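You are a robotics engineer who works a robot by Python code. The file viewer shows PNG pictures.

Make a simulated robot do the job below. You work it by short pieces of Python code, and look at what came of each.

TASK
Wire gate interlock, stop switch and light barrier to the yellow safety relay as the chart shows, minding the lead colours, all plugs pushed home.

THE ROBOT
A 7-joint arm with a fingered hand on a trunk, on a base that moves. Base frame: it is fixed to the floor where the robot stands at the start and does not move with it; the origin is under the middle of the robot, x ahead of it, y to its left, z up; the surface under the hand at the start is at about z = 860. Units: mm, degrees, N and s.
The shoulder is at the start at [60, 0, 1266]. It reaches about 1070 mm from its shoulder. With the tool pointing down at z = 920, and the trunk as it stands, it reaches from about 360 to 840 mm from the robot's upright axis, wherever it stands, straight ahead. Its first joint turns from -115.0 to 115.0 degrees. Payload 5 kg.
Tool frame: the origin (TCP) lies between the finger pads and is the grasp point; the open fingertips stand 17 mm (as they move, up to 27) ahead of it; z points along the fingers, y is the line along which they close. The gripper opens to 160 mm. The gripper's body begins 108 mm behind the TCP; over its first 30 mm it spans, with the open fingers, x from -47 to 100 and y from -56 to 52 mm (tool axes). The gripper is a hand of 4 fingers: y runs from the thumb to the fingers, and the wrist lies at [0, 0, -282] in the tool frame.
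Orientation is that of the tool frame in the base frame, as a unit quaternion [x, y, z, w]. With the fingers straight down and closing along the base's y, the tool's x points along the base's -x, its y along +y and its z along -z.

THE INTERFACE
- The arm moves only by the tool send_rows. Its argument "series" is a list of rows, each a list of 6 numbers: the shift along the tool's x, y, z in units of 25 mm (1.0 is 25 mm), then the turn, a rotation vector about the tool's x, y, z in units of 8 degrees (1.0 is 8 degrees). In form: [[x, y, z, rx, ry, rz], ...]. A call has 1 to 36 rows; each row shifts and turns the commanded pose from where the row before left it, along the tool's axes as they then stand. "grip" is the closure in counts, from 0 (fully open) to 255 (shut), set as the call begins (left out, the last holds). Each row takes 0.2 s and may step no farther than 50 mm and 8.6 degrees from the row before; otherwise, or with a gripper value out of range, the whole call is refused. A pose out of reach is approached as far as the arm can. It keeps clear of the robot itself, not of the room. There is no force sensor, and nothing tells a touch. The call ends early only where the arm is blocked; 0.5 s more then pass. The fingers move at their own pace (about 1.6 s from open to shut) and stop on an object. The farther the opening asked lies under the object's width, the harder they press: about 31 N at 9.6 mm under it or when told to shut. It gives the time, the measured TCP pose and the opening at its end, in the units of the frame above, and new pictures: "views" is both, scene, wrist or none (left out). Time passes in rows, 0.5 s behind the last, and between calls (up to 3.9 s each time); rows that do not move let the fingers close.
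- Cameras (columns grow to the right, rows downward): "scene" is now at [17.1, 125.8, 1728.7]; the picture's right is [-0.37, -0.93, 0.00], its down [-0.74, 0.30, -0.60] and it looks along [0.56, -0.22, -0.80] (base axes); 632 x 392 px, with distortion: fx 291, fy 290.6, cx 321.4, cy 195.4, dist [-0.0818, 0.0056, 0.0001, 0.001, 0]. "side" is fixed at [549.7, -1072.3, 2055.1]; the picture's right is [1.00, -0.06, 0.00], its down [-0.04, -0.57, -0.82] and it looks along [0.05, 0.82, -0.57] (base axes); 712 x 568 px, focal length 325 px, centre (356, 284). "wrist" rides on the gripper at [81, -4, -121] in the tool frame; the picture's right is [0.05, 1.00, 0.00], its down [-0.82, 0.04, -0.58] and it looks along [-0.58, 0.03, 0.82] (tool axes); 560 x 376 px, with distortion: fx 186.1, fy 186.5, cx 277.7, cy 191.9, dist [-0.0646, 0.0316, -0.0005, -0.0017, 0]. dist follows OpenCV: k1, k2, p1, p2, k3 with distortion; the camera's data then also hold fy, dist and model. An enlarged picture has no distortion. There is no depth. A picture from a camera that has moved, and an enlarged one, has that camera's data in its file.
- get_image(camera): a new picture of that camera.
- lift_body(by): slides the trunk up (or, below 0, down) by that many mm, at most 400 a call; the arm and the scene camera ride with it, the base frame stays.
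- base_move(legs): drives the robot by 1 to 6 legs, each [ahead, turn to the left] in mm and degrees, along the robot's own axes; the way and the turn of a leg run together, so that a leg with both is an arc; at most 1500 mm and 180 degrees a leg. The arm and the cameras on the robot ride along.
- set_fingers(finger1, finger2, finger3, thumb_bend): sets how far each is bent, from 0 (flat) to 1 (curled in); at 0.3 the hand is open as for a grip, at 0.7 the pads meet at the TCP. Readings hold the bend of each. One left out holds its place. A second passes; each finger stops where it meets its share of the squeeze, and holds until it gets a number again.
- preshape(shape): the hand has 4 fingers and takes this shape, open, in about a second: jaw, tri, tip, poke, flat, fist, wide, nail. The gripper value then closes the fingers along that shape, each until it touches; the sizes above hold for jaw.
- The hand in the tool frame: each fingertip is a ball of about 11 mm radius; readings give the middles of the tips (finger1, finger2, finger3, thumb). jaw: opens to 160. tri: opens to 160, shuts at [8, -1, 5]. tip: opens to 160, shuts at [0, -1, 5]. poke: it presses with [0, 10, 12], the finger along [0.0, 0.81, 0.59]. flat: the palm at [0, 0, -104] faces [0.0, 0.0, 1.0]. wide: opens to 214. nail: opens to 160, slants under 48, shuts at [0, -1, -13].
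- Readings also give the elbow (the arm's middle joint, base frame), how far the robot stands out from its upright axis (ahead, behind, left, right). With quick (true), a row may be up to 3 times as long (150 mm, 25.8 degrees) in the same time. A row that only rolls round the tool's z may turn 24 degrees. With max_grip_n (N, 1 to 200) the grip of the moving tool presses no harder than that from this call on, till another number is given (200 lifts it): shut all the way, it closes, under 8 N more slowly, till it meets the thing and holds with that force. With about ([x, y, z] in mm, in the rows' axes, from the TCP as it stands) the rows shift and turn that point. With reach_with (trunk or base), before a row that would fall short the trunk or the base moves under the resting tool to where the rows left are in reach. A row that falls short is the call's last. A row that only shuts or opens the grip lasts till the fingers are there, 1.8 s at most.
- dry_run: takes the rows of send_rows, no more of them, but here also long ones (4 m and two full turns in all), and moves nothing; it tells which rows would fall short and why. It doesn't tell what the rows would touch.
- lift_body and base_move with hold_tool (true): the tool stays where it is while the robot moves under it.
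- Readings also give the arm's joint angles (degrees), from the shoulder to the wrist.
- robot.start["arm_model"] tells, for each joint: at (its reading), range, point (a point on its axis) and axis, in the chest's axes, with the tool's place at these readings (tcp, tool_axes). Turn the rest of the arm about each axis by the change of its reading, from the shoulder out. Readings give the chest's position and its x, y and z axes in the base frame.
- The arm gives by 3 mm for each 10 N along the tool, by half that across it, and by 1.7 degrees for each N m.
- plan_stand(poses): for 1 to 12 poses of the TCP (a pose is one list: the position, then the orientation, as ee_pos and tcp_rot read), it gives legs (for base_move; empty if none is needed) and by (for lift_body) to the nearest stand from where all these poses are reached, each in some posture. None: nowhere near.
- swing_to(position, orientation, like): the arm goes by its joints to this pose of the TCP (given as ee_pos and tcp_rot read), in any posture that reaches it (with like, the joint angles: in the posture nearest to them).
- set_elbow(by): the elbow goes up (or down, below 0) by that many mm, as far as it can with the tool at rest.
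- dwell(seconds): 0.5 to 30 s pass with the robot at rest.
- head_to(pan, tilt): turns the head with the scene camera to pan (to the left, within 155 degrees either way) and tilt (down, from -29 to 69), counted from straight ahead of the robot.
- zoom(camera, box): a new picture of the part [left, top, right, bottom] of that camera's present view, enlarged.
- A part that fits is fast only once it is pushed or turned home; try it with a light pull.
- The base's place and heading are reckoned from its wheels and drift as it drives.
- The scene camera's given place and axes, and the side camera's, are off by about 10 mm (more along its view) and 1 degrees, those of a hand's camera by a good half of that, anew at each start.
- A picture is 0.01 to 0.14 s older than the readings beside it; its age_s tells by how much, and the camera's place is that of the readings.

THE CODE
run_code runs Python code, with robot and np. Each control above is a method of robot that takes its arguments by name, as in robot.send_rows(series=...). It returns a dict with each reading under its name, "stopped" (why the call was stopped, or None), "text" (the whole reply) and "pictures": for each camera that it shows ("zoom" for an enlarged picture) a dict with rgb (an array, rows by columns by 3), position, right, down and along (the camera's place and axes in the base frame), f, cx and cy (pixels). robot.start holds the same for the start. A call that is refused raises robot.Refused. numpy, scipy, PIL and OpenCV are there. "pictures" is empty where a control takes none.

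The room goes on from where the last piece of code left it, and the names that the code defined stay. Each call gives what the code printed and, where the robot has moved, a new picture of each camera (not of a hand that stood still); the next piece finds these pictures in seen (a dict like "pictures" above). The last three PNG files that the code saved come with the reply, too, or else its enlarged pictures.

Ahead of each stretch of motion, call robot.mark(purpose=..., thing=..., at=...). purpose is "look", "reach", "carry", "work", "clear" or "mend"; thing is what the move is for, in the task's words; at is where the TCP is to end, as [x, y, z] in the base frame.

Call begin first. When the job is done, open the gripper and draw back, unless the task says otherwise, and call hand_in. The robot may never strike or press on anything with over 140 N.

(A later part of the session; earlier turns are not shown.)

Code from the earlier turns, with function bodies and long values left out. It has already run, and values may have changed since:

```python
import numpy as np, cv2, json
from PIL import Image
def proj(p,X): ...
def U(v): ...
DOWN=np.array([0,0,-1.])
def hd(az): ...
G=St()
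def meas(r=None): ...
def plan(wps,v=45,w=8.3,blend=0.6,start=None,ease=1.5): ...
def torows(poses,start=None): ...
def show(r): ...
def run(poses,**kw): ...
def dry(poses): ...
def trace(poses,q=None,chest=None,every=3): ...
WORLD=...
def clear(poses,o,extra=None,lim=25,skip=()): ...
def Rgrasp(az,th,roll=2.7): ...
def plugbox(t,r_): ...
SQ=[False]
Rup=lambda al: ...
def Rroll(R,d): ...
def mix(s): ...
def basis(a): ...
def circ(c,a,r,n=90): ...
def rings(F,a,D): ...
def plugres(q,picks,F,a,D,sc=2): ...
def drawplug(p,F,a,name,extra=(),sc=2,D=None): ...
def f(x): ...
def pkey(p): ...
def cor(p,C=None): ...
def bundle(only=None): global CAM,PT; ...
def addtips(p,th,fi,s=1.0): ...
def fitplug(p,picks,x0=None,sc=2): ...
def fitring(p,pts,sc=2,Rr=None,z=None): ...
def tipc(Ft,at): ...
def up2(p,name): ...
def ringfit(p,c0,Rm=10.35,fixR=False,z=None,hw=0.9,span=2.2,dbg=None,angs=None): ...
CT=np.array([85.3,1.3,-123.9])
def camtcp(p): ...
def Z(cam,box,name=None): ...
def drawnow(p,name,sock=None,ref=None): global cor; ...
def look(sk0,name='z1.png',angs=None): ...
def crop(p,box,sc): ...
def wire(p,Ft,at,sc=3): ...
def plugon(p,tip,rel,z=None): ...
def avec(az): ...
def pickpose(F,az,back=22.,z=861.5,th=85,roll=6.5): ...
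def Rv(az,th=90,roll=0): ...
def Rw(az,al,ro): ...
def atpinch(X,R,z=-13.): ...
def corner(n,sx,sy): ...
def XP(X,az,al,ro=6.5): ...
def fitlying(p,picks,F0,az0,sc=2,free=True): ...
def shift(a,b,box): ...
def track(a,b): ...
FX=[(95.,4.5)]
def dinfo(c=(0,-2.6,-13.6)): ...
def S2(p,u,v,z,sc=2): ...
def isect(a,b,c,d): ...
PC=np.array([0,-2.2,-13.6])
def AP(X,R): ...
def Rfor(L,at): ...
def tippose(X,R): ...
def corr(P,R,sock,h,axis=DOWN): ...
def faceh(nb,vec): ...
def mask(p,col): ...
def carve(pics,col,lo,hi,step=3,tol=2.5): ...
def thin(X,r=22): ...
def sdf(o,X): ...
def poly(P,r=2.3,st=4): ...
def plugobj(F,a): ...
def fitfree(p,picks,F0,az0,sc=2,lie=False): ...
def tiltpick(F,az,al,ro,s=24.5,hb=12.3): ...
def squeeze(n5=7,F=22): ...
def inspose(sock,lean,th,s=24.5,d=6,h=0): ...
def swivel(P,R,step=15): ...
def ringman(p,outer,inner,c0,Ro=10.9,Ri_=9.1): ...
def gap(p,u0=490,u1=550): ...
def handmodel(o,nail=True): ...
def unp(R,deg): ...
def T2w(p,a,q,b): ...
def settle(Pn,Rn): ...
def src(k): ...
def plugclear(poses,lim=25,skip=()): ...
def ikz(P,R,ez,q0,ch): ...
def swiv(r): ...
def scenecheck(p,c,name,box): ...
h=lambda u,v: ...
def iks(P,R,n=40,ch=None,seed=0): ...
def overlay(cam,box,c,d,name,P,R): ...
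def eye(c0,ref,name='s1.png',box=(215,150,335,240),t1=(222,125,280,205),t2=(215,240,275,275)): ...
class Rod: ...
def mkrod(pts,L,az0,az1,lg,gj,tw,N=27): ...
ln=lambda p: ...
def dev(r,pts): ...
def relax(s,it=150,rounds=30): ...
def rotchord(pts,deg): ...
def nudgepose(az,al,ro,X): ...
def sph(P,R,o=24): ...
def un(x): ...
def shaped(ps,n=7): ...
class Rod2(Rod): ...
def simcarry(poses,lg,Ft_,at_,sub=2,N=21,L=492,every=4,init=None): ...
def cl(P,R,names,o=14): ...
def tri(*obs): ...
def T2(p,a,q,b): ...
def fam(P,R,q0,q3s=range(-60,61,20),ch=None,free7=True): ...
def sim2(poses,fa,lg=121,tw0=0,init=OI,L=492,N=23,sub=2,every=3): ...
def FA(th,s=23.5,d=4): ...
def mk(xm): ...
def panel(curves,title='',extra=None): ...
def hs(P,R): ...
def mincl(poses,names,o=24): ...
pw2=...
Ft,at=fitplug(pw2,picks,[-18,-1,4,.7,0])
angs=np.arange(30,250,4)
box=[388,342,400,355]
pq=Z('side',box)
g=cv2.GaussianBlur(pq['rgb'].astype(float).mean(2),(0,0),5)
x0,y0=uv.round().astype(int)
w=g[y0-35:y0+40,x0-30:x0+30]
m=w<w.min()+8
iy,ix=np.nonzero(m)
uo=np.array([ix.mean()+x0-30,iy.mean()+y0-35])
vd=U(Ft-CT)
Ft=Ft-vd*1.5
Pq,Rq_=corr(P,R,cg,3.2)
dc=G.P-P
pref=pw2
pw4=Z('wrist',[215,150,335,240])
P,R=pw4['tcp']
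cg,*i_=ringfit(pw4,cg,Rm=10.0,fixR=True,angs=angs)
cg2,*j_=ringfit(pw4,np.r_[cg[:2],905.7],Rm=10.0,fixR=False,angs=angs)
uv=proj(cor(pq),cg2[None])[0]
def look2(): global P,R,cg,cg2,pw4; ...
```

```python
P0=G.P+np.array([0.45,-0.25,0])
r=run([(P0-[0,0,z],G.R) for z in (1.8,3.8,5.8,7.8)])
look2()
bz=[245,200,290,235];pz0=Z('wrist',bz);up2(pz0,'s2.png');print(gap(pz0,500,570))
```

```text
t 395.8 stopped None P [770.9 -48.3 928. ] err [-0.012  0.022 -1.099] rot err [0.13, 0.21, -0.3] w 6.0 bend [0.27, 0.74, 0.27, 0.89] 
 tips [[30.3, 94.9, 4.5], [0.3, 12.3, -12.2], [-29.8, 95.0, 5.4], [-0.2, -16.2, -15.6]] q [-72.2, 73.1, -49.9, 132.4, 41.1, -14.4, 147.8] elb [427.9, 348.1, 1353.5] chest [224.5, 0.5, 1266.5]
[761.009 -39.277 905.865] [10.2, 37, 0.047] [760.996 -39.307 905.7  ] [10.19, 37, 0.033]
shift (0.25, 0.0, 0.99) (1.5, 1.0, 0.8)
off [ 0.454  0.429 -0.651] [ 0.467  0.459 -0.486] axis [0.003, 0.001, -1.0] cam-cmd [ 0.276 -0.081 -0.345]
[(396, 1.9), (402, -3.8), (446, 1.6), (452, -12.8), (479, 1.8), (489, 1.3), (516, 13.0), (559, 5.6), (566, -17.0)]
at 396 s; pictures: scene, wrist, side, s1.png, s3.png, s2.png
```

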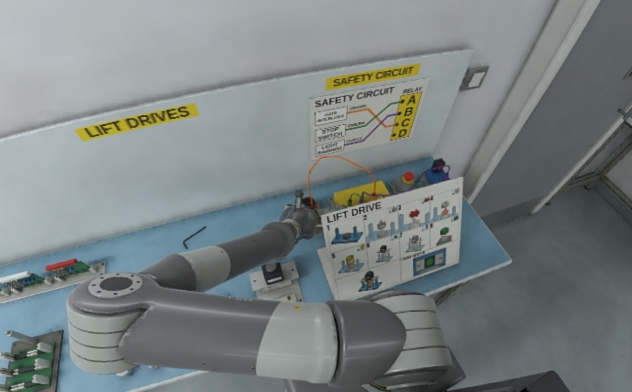

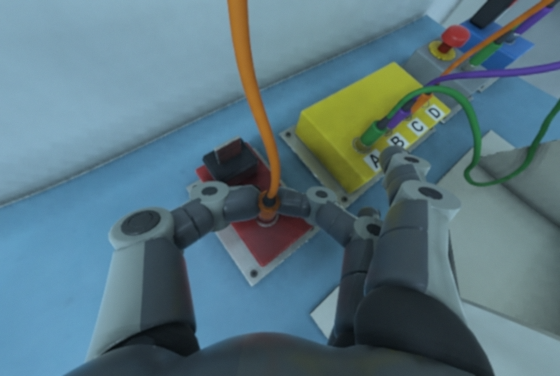

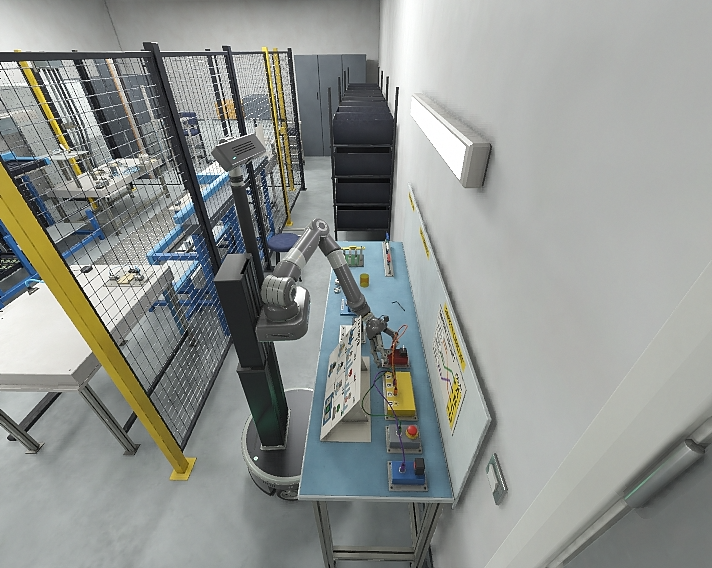

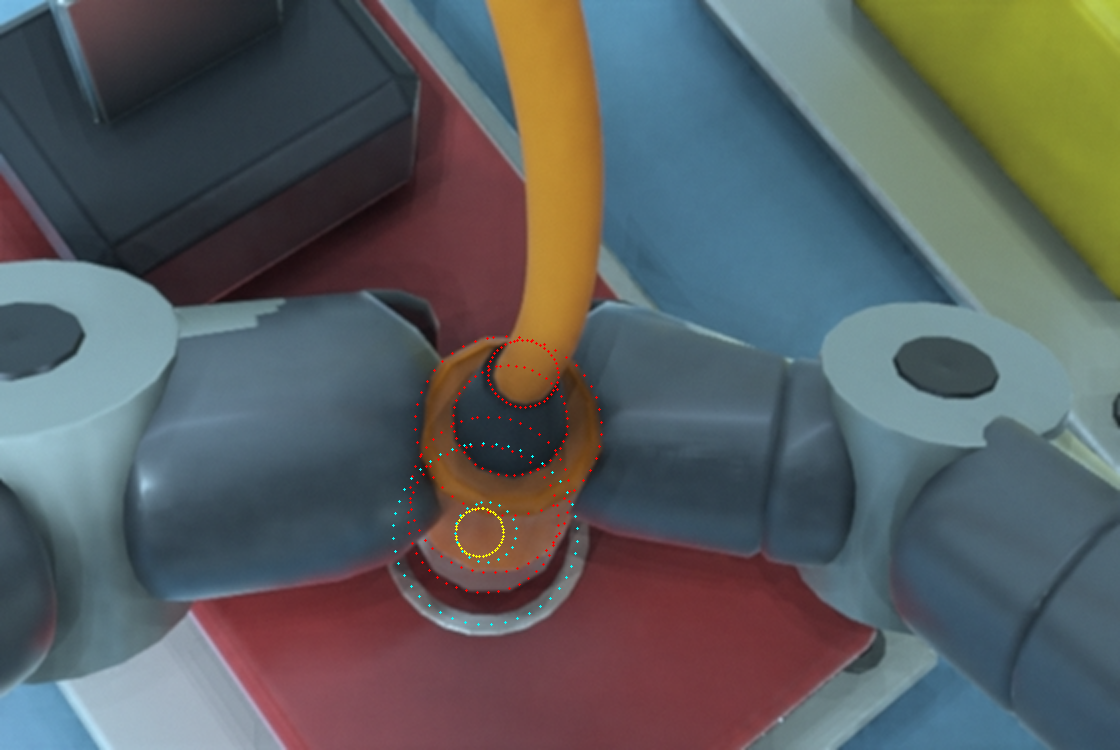

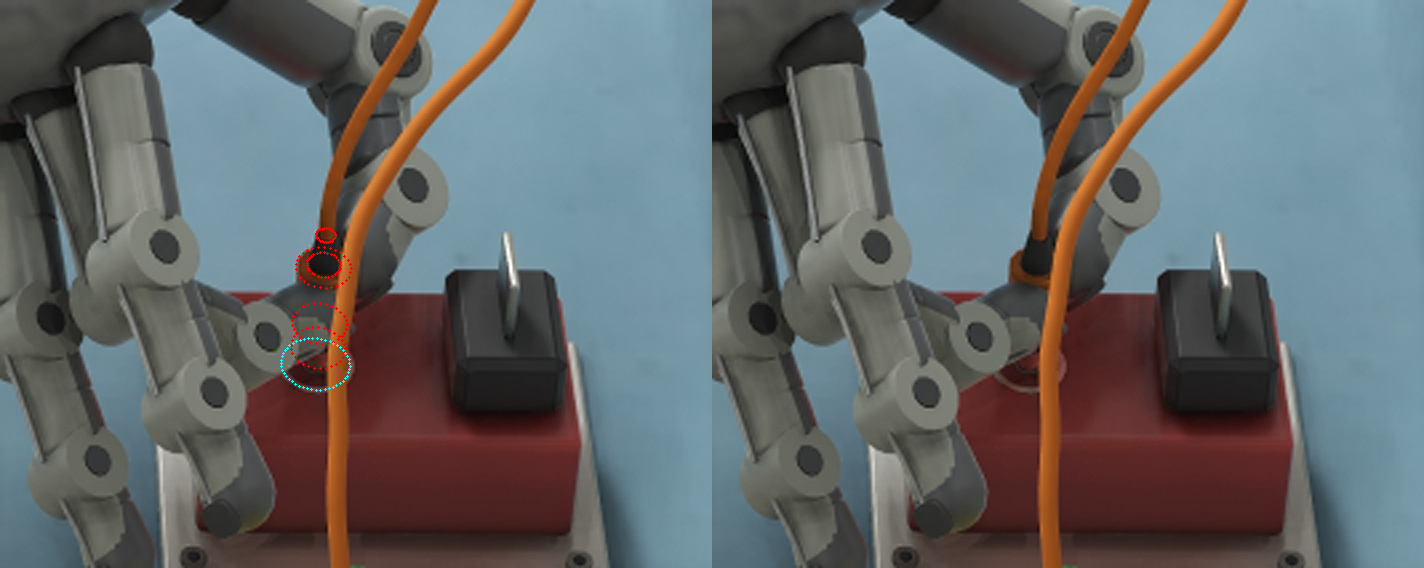

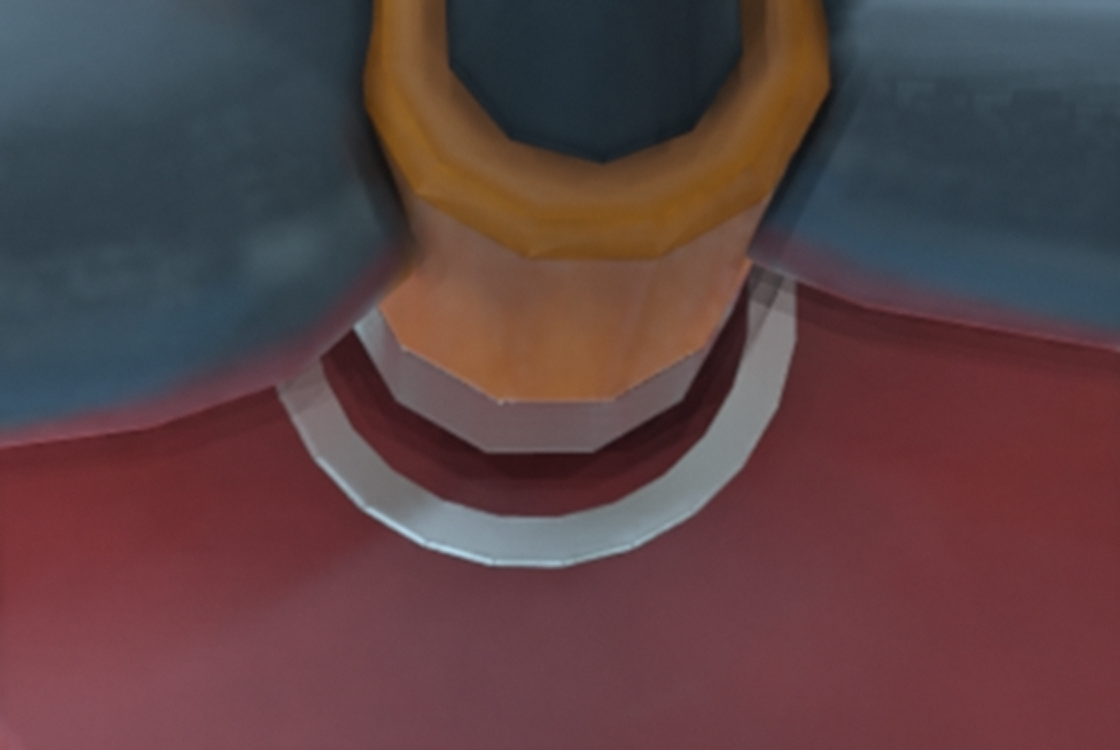

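```python
P0=G.P+np.array([-0.3,0,0])
r=run([(P0-[0,0,z],G.R) for z in (1.8,3.8,5.8,7.8,9.6,11.0,12.2)],max_grip_n=25)
look2()
pz1=Z('wrist',bz);up2(pz1,'s2.png');print(gap(pz1,500,570))
```

```text
t 397.3 stopped None P [771.4 -47.9 920.3] err [0.788 0.422 3.401] rot err [0.28, 0.05, -0.18] w 5.9 bend [0.27, 0.74, 0.27, 0.89] 
 tips [[30.3, 94.9, 4.5], [0.3, 12.3, -12.2], [-29.8, 95.0, 5.4], [-0.2, -16.2, -15.6]] q [-72.0, 74.6, -49.3, 131.9, 39.6, -14.9, 150.9] elb [427.8, 354.7, 1345.6] chest [224.8, -0.9, 1266.9]
[759.461 -38.78  905.078] [10.2, 30, 0.039] [759.361 -38.666 905.7  ] [10.151, 30, 0.051]
shift (2.0, -0.5, 0.98) (1.0, 1.0, 0.86)
off [ 0.389  0.001 -8.463] [ 0.489 -0.114 -9.086] axis [0.005, 0.003, -1.0] cam-cmd [-1.073 -0.021  3.267]
[(397, 1.9), (403, -2.9), (447, -3.1), (455, -5.0), (476, 1.3), (486, 15.4), (532, 6.8), (539, -20.5)]
at 397 s; pictures: scene, wrist, side, s1.png, s3.png, s2.png
```

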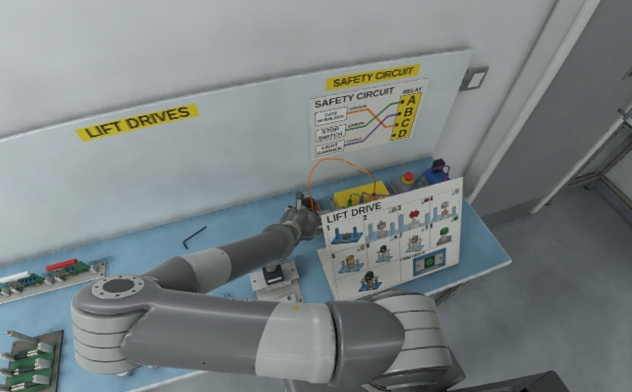

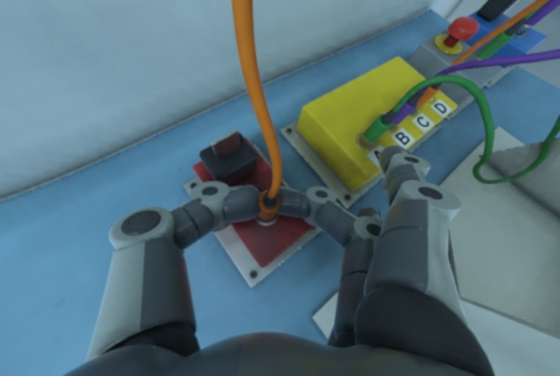

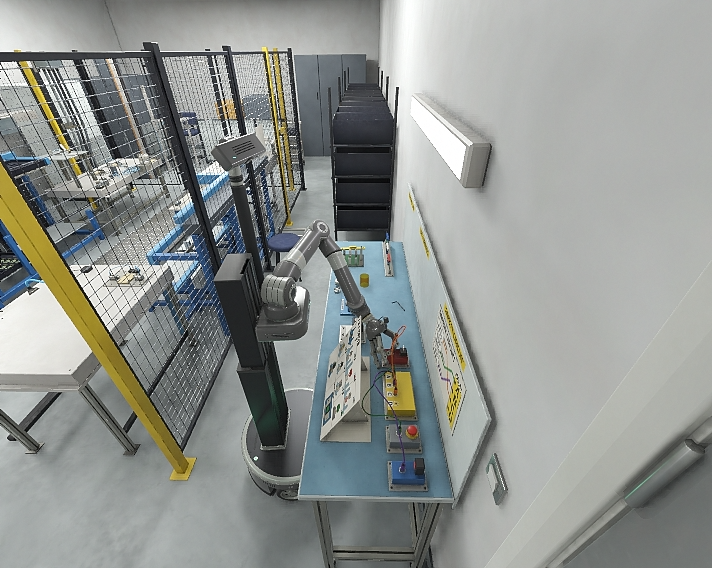

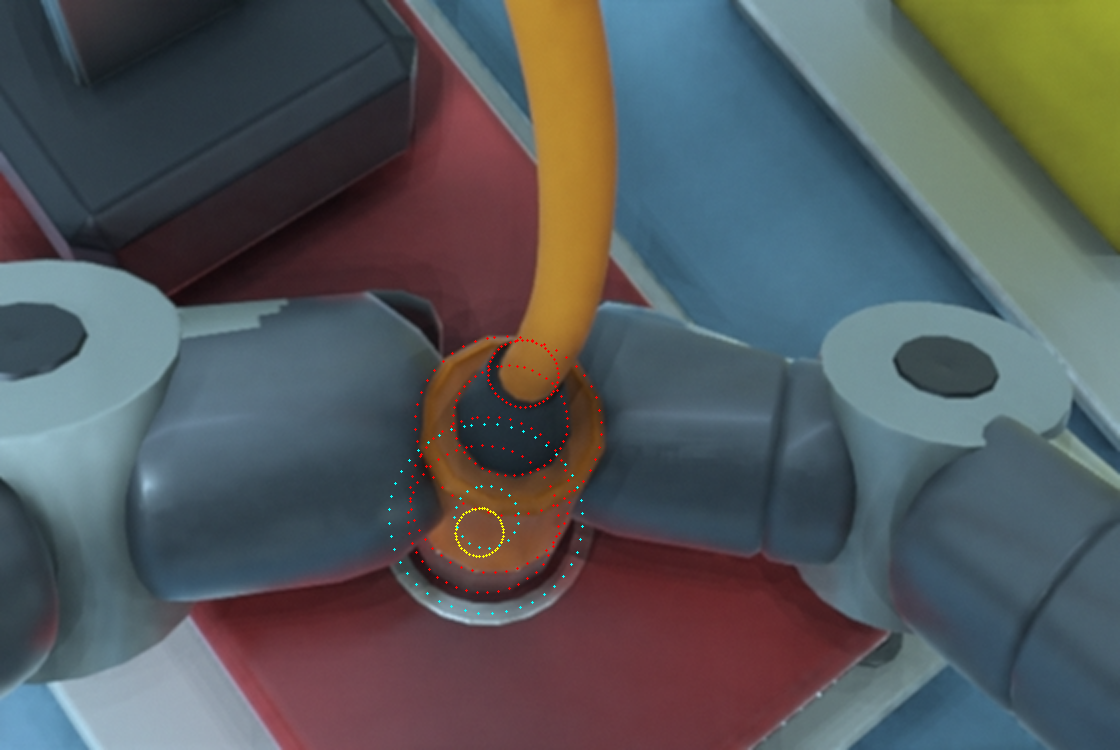

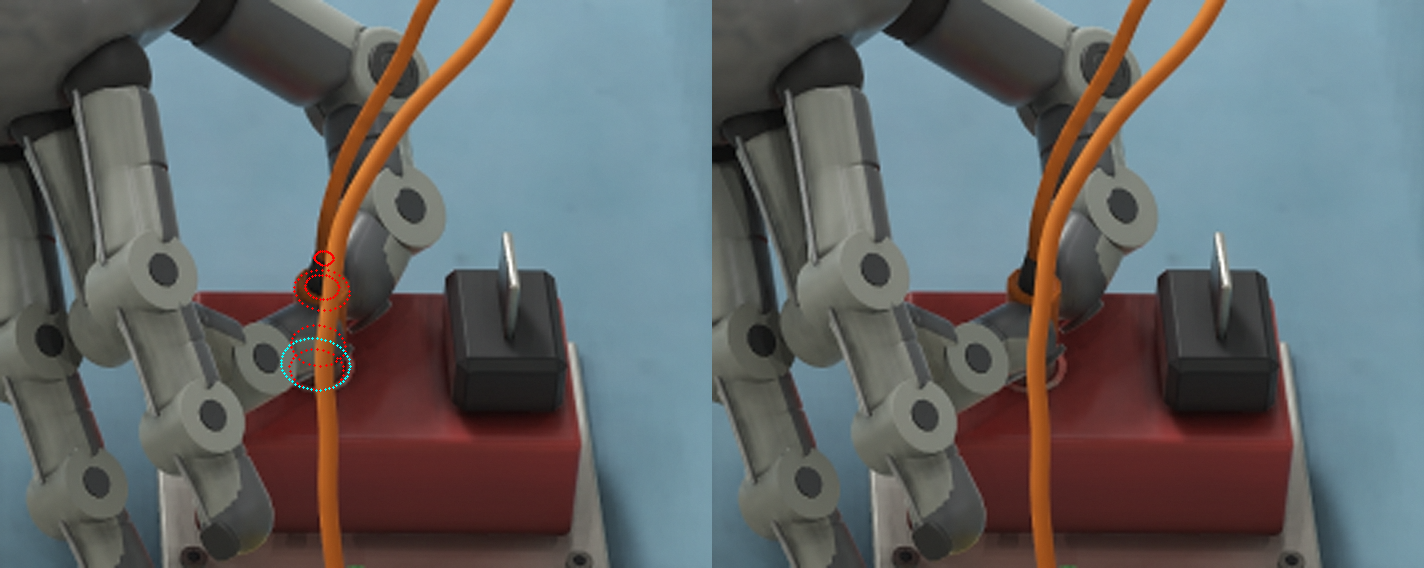

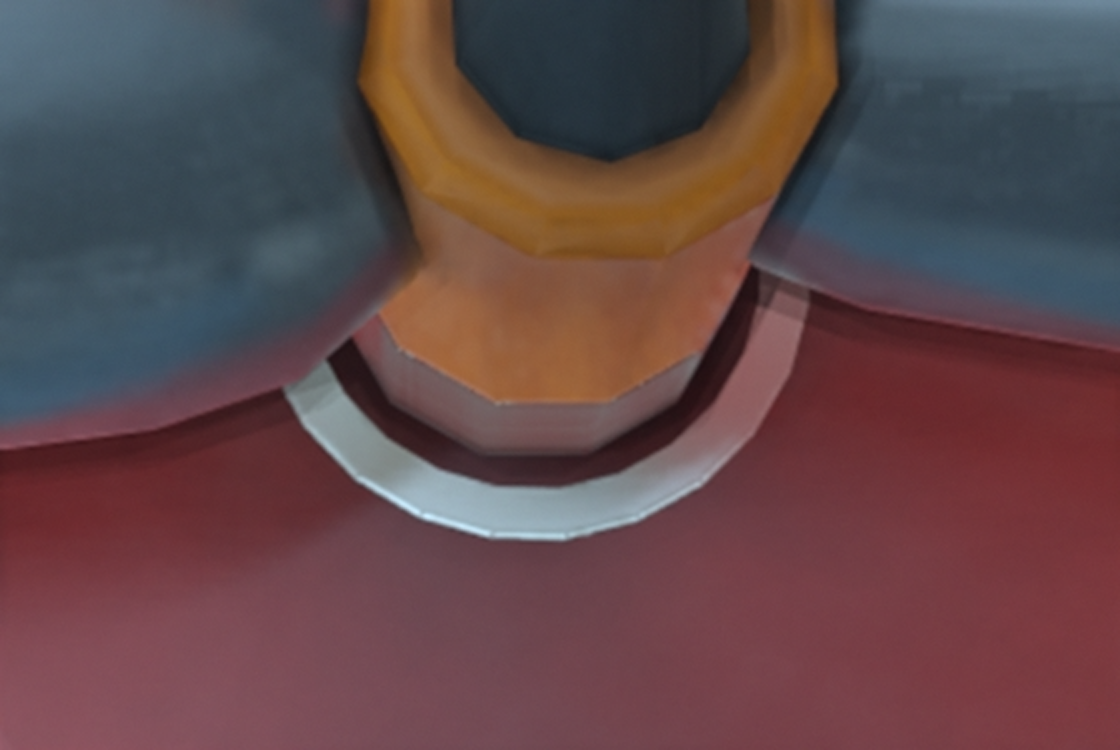

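```python
r=run([(G.P-[0,0,z],G.R) for z in (1.3,2.4)])
pz2=Z('wrist',bz);print(gap(pz2,500,570));print('cam-cmd',pz2['tcp'][0]-G.P)
ez=meas(r)[0][2]-G.P[2];print(ez)
Ph=G.P.copy();up=ez+1.4+1.8
r=run([(Ph+[0,0,up/2],G.R),(Ph+[0,0,up],G.R)])
pz3=Z('wrist',bz);print(gap(pz3,500,570));print('cam-cmd',pz3['tcp'][0]-G.P)
Image.fromarray(np.hstack([pz2['rgb'],pz3['rgb']])).save('s1.png')
ps=Z('scene',[280,140,420,240],'s2.png');pd=Z('side',[355,310,445,405],'s3.png')
X=carve([pd,ps],'orange',(700,-290,930),(900,0,1200),step=3,tol=1.2);print(thin(X[np.argsort(X[:,1])],22).round(0).tolist())
```

```text
t 398.0 stopped None P [770.8 -48.2 919.5] err [0.188 0.122 5.001] rot err [0.38, 0.01, -0.13] w 6.7 bend [0.27, 0.74, 0.27, 0.89] 
 tips [[30.3, 94.9, 4.5], [-0.4, 12.6, -13.3], [-29.8, 95.0, 5.4], [-0.2, -16.2, -15.6]] q [-71.8, 74.6, -49.2, 131.7, 39.7, -14.9, 150.8] elb [434.3, 353.3, 1346.9] chest [224.4, -0.1, 1266.5]
[(403, 2.6), (408, -4.1), (459, -4.2), (482, 1.4), (492, 16.7), (537, 4.0), (544, -19.1)]
cam-cmd [ 0.302 -0.627  3.765]
5.001423351960739
t 398.6 stopped None P [771.1 -48.1 921.1] err [ 0.488  0.222 -1.6  ] rot err [0.33, 0.31, -0.09] w 6.0 bend [0.27, 0.74, 0.27, 0.88] 
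 tips [[30.3, 94.9, 4.5], [-0.4, 12.6, -13.3], [-29.8, 95.0, 5.4], [-0.2, -16.2, -15.6]] q [-71.8, 74.2, -49.2, 132.0, 39.5, -14.9, 150.5] elb [432.8, 351.6, 1343.7] chest [226.1, 0.6, 1267.4]
[(400, 2.2), (406, -3.5), (447, -3.2), (455, -5.6), (477, 1.3), (487, 15.3), (528, -1.5), (533, 5.2), (539, -21.0)]
cam-cmd [-1.346 -0.26  -1.866]
[[745.0, -262.0, 937.0], [745.0, -258.0, 971.0], [743.0, -255.0, 942.0], [738.0, -251.0, 1002.0], [733.0, -243.0, 1027.0], [742.0, -248.0, 930.0], [730.0, -233.0, 1051.0], [729.0, -219.0, 1073.0], [730.0, -206.0, 1091.0], [732.0, -191.0, 1106.0], [739.0, -173.0, 1119.0], [751.0, -157.0, 1126.0], [765.0, -141.0, 1131.0], [774.0, -124.0, 1137.0], [786.0, -116.0, 1128.0], [787.0, -103.0, 1131.0], [798.0, -92.0, 1122.0], [802.0, -77.0, 1108.0], [802.0, -63.0, 1091.0], [799.0, -51.0, 1072.0], [793.0, -45.0, 1047.0], [767.0, -41.0, 983.0], [765.0, -42.0, 941.0], [762.0, -40.0, 954.0], [784.0, -40.0, 1026.0], [788.0, -44.0, 1066.0], [775.0, -39.0, 1008.0], [781.0, -41.0, 1047.0]]
at 399 s; pictures: scene, wrist, side, s1.png, s2.png, s3.png
```

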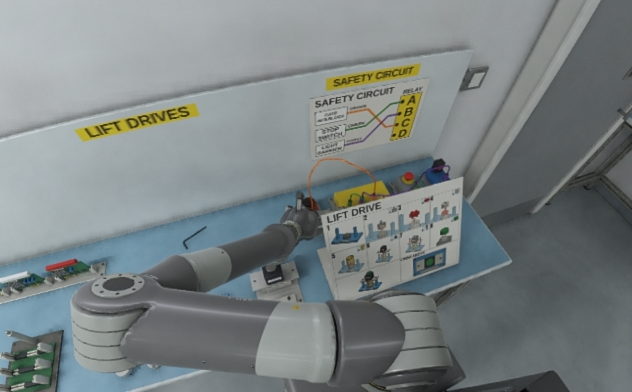

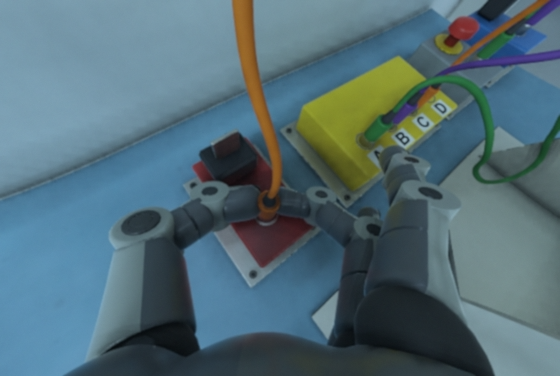

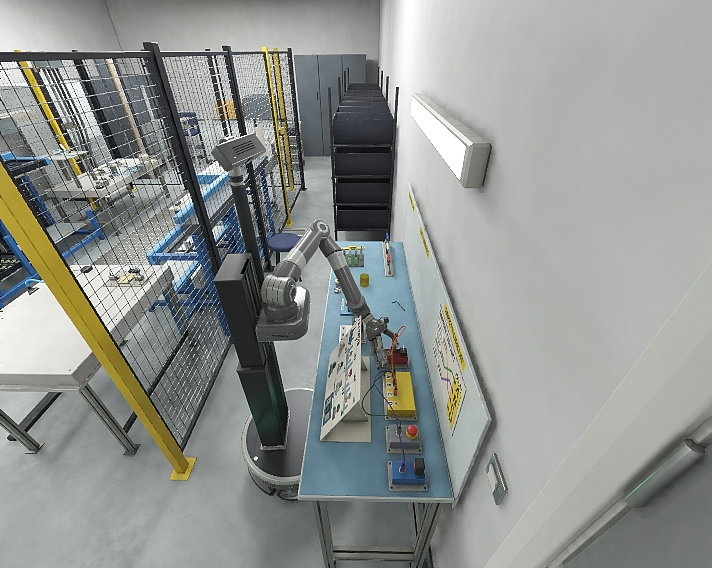

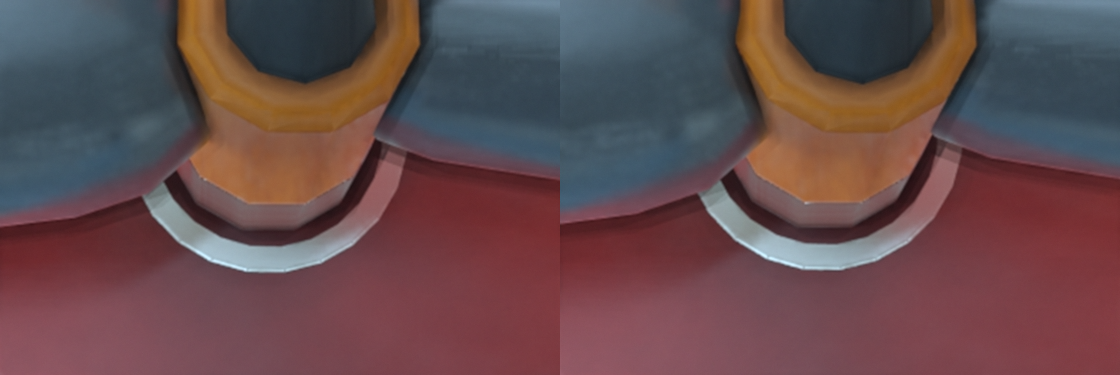

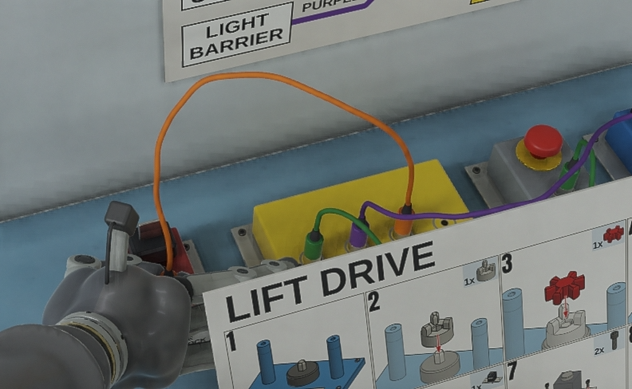

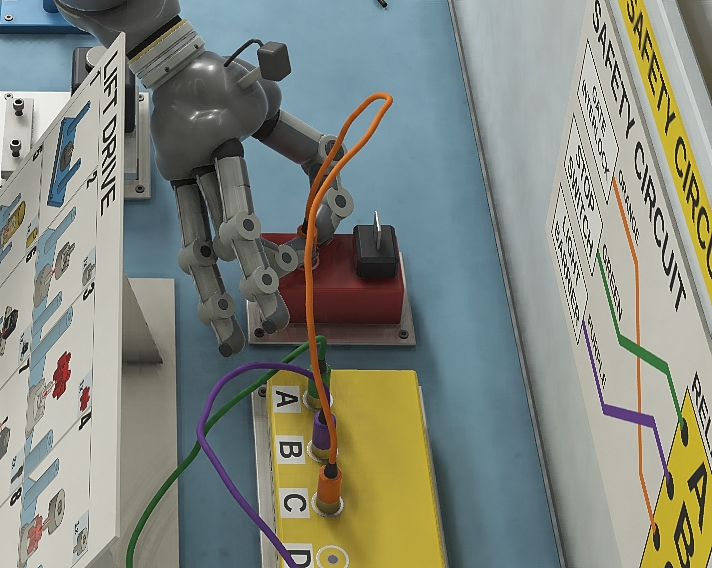

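```python
r=run([(G.P+[0,0,1.5],G.R)])
pz4=Z('wrist',bz);print(gap(pz4,500,570));print('cam-cmd',pz4['tcp'][0]-G.P)
Image.fromarray(np.hstack([pz3['rgb'],pz4['rgb']])).save('s1.png')
WORLD['ocab']=poly([(744,-261,940),(745,-258,971),(738,-251,1002),(733,-243,1027),(730,-233,1051),(729,-219,1073),(732,-191,1106),(751,-157,1126),(774,-124,1135),(798,-92,1122),(802,-63,1091),(790,-45,1050),(775,-39,1008),(765,-40,975),(761,-39,940)],3)
WORLD['plugR']=plugobj(np.array([760.3,-38.8,905.7]),DOWN)
SQ[0]=False
Pr=G.P+[0,0,-2.2];R0=G.R.copy();X0=Pr+R0@PC;Lb=hd(141);dP=np.array([-0.3,-0.3,-1.5])
for o_ in(24,34): clear([(Pr+dP,R0)],o_,lim=30)
W28=[AP(X0+Lb*24+[0,0,12],R0),AP(X0+Lb*52+[6,16,48],unp(R0,3)),AP(X0+Lb*70+[28,85,125],unp(R0,8)),AP(X0+Lb*70+[36,150,175],unp(R0,10))]
p28=plan(W28,v=30,w=8.3,blend=0.6,ease=2.5,start=(Pr,R0));print(len(p28))
clear([(P+dP,R) for P,R in p28],24,lim=40);q=trace(p28,every=2);dry([(Pr,R0)]+p28)
```

```text
t 399.1 stopped None P [770.8 -48.1 920.6] err [ 0.188  0.222 -3.6  ] rot err [0.18, 0.35, -0.28] w 5.6 bend [0.27, 0.74, 0.27, 0.88] 
 tips [[30.3, 94.9, 4.5], [0.3, 12.0, -11.9], [-29.8, 95.0, 5.4], [-0.2, -16.2, -15.6]] q [-72.2, 74.4, -49.4, 132.0, 39.7, -14.6, 150.4] elb [429.6, 351.1, 1346.1] chest [226.3, 0.3, 1267.6]
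[(393, 1.4), (398, -3.1), (441, -3.1), (448, -4.5), (480, 12.7), (525, 4.0), (532, -17.2)]
cam-cmd [-0.63   0.108 -4.62 ]
[(('f2', 'plugR'), (3.6, 0)), (('thumb', 'plugR'), (4.4, 0)), (('thumb', 'keyblock'), (7.1, 0)), (('thumb', 'redbox'), (9.5, 0)), (('f2', 'ocab'), (11.4, 0)), (('f2', 'redbox'), (12.3, 0)), (('thumb', 'ocab'), (12.6, 0)), (('f3', 'ribL'), (20.7, 0)), (('thumb', 'key'), (21.5, 0))]
[(('thumb', 'keyblock'), (5.6, 0)), (('f2', 'plugR'), (8.5, 0)), (('thumb', 'redbox'), (9.1, 0)), (('thumb', 'plugR'), (9.4, 0)), (('f2', 'redbox'), (12.6, 0)), (('f2', 'ocab'), (15.8, 0)), (('thumb', 'ocab'), (17.2, 0)), (('thumb', 'key'), (20.1, 0)), (('f3', 'ribL'), (20.7, 0))]
12
[(('f2', 'plugR'), (3.2, 0)), (('thumb', 'plugR'), (4.5, 0)), (('f3', 'ribL'), (7.1, 2)), (('f2', 'ocab'), (10.2, 1)), (('thumb', 'ocab'), (11.7, 0)), (('thumb', 'redbox'), (12.1, 0)), (('thumb', 'keyblock'), (12.1, 0)), (('f2', 'redbox'), (14.9, 0)), (('block', 'motor'), (18.4, 2)), (('thumb', 'key'), (26.2, 0)), (('palm', 'motor'), (35.3, 2)), (('f2', 'keyblock'), (38.7, 0))]
0 [767. -45. 925.] [-73.  74. -49. 133.  40. -15. 150.] e0.0 elb [ 425.  355. 1347.] card 122
2 [746. -16. 951.] [-80.  70. -53. 136.  42.  -9. 145.] e0.0 elb [ 381.  362. 1376.] card 122
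4 [740.  25. 990.] [-89.  66. -61. 136.  39.   4. 139.] e0.0 elb [ 329.  361. 1405.] card 130
6 [ 744.   67. 1029.] [-95.  64. -69. 133.  31.  17. 138.] e0.0 elb [ 291.  357. 1423.] card 152
8 [ 749.  110. 1065.] [-99.  63. -74. 128.  23.  29. 138.] e0.0 elb [ 267.  350. 1436.] card 181
10 [ 753.  145. 1092.] [-102.   62.  -77.  124.   17.   37.  138.] e0.0 elb [ 255.  346. 1444.] card 207
11 [ 754.  150. 1095.] [-102.   61.  -78.  123.   16.   39.  138.] e0.0 elb [ 254.  345. 1445.] card 211
13 every row is in reach
fingertips at the last pose, as now bent (base frame): [[709.0, 64.0, 1118.0], [740.0, 147.0, 1103.0], [676.0, 91.0, 1076.0], [757.0, 170.0, 1104.0]]
at 400 s; pictures: scene, wrist, side, s1.png
```

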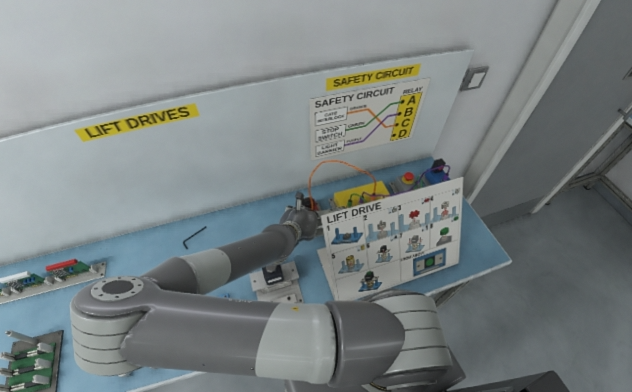

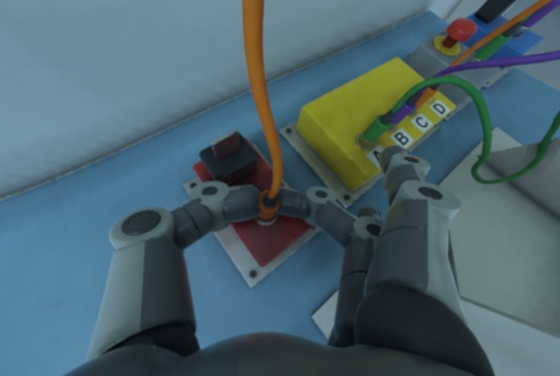

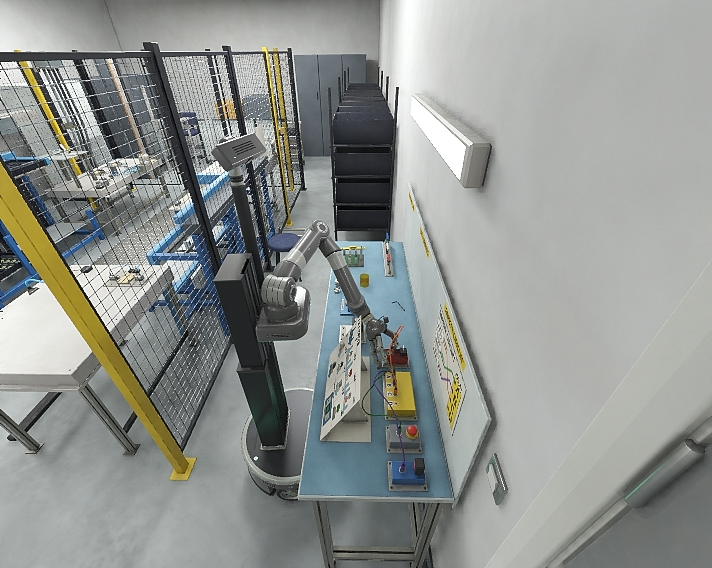

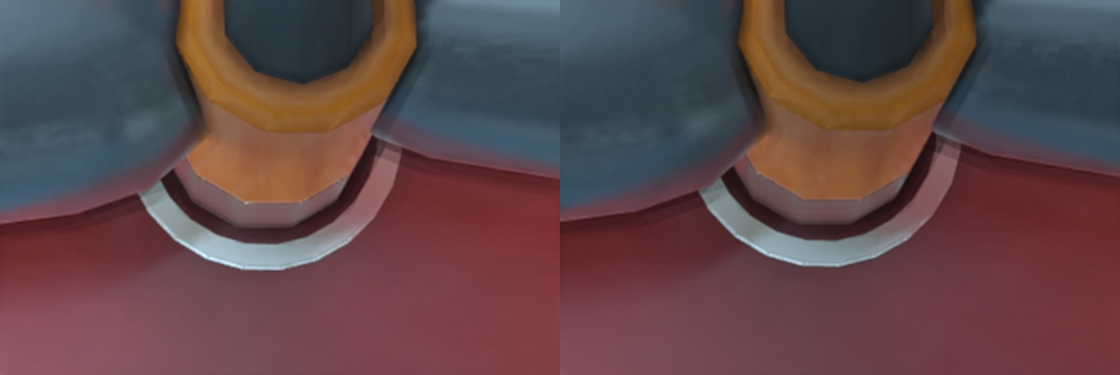

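```python
Wa=[AP(X0+Lb*20+[0,0,12],R0),AP(X0+Lb*32+[7,16,52],unp(R0,2)),AP(X0+Lb*38+[22,62,100],unp(R0,6))]
pa=plan(Wa,v=24,w=8.3,blend=0.6,ease=2,start=(Pr,R0))
Wb=[AP(X0+Lb*38+[50,160,170],unp(R0,16))]
pb=plan(Wb,v=22,w=8.3,blend=0.6,ease=2,start=pa[-1]);print(len(pa),len(pb))
clear([(P+dP,R) for P,R in pa],28,lim=40);clear(pb,160,lim=60)
d_=robot.dry_run(series=torows([(Pr,R0)]+pa+pb));print(d_['text'][:40])
m=mincl([(P+dP,R) for P,R in pa],['ribL','card','motor','flange','gcab','pcab'],28);m2=mincl(pb,['wall','card','motor','ocab','key','plugR'],160);print(m,m2)
if m>10 and m2>25 and 'every row is in reach' in d_['text']:
    robot.mark(purpose='clear',thing='orange plug in the gate interlock',at=[float(a) for a in pb[-1][0]])
    r=run([(Pr,R0)]*3,grip=211,max_grip_n=200)
    if r['gripper_width']<22: r=robot.send_rows(series=[[0]*6],grip=211);G.last=r;show(r)
    if r['gripper_width']>22:
        r=run(pa)
        if not r['stopped']: r=run(pb,grip=0)
    pd=Z('side',[350,310,450,490],'s1.png')
    ps=Z('scene',[280,140,460,245],'s2.png')
```

```text
8 8
[(('f2', 'plugR'), (5.2, 0)), (('thumb', 'plugR'), (6.5, 0)), (('f2', 'ocab'), (10.8, 1)), (('thumb', 'keyblock'), (11.2, 0)), (('thumb', 'redbox'), (12.4, 0)), (('thumb', 'ocab'), (13.4, 0)), (('f3', 'ribL'), (13.8, 1)), (('f2', 'redbox'), (15.5, 0)), (('block', 'motor'), (23.2, 1)), (('thumb', 'key'), (25.5, 0)), (('f2', 'keyblock'), (39.8, 0))]
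[(('f2', 'ocab'), (57.4, 0))]
every row is in reach
fingertips at the 
13.76937830282996 57.388272507186315
t 400.9 stopped None P [769.9 -47.3 918.9] err [-0.712  1.022 -3.1  ] rot err [0.07, 0.34, -0.37] w 24.9 bend [0.13, 0.69, 0.13, 0.51] 
 tips [[29.7, 111.1, -4.6], [-0.1, 23.9, -11.8], [-30.2, 111.9, -3.9], [-0.6, -28.0, -15.3]] q [-72.3, 74.8, -49.1, 131.9, 40.1, -14.7, 150.6] elb [429.0, 352.0, 1341.1] chest [226.1, 0.5, 1267.7]
t 403.0 stopped None P [ 765.4   40.9 1018.4] err [ 1.547  1.067 -2.478] rot err [-0.13, 0.05, -0.02] w 29.3 bend [0.01, 0.68, 0.02, 0.53] 
 tips [[29.4, 125.6, -15.6], [0.2, 25.0, -12.0], [-30.2, 124.0, -14.7], [0.3, -27.2, -14.5]] q [-88.7, 63.9, -65.8, 132.1, 32.1, 11.5, 137.3] elb [330.1, 354.7, 1422.1] chest [226.1, 0.5, 1267.7]
t 405.1 stopped None P [ 791.   139.  1088.3] err [ 0.479  0.104 -0.931] rot err [-0.28, 0.05, 0.03] w 159.7 bend [0.01, 0.3, 0.02, 0.27] 
 tips [[29.4, 125.6, -15.6], [0.1, 91.4, 6.5], [-30.2, 124.0, -14.7], [0.3, -92.6, 4.6]] q [-91.4, 56.8, -74.4, 117.4, 16.9, 39.8, 131.7] elb [315.0, 331.9, 1467.7] chest [224.9, -0.5, 1265.2]
at 405 s; pictures: scene, wrist, side, s1.png, s2.png
```

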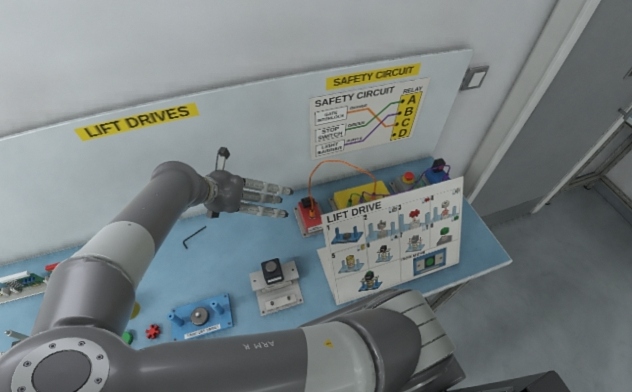

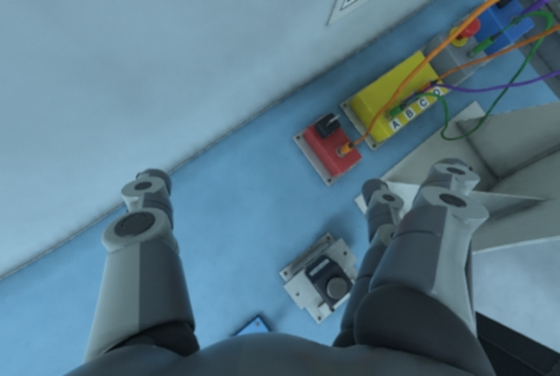

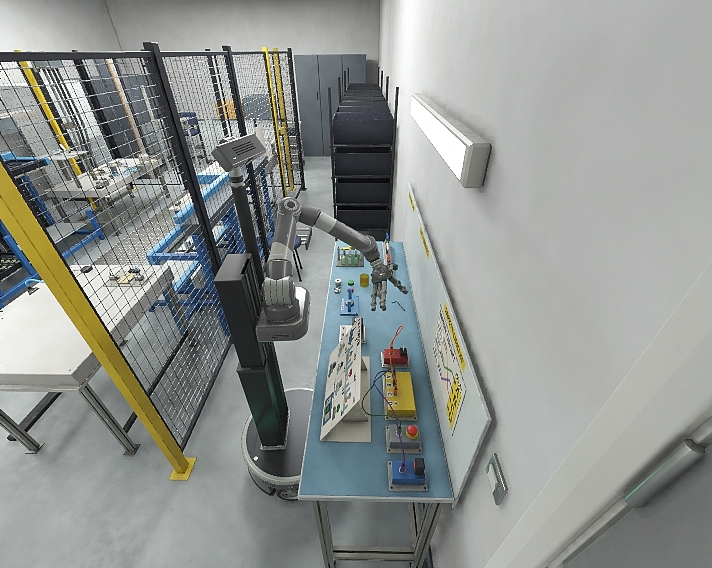

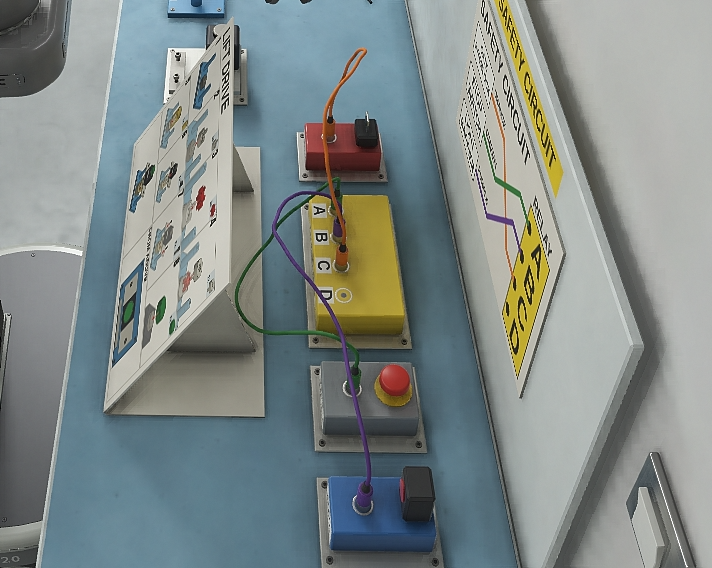

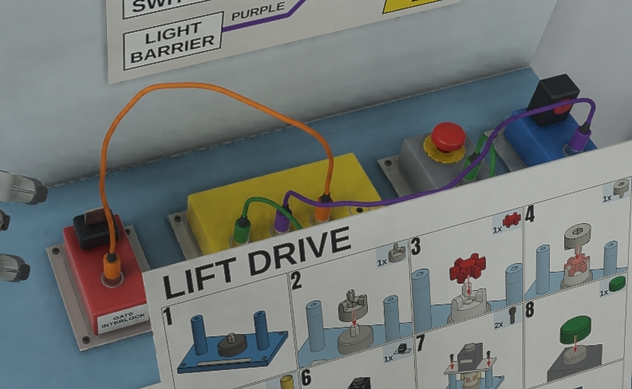

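```python
zs=[Z('side',bx_) for bx_ in([386,346,400,358],[387,368,403,388],[389,385,403,398],[392,423,406,439],[396,460,410,476])]
zr=Z('scene',[303,208,321,226])
up=lambda p:cv2.resize(p['rgb'][(p['rgb'].shape[0]-300)//2:(p['rgb'].shape[0]+300)//2,p['rgb'].shape[1]//2-150:p['rgb'].shape[1]//2+150],None,fx=1.7,fy=1.7,interpolation=cv2.INTER_CUBIC)
T_=[up(p) for p in zs+[zr]];Image.fromarray(np.vstack([np.hstack(T_[:3]),np.hstack(T_[3:])])).save('s1.png')
pc_=Z('scene',[300,70,440,165]);up2(pc_,'s2.png')
s0=robot.start['pictures'];Image.fromarray(np.vstack([s0['scene']['rgb'],seen['scene']['rgb']])).resize((948,1176)).save('s3.png')
```

```text
at 405 s; pictures: s1.png, s2.png, s3.png
```

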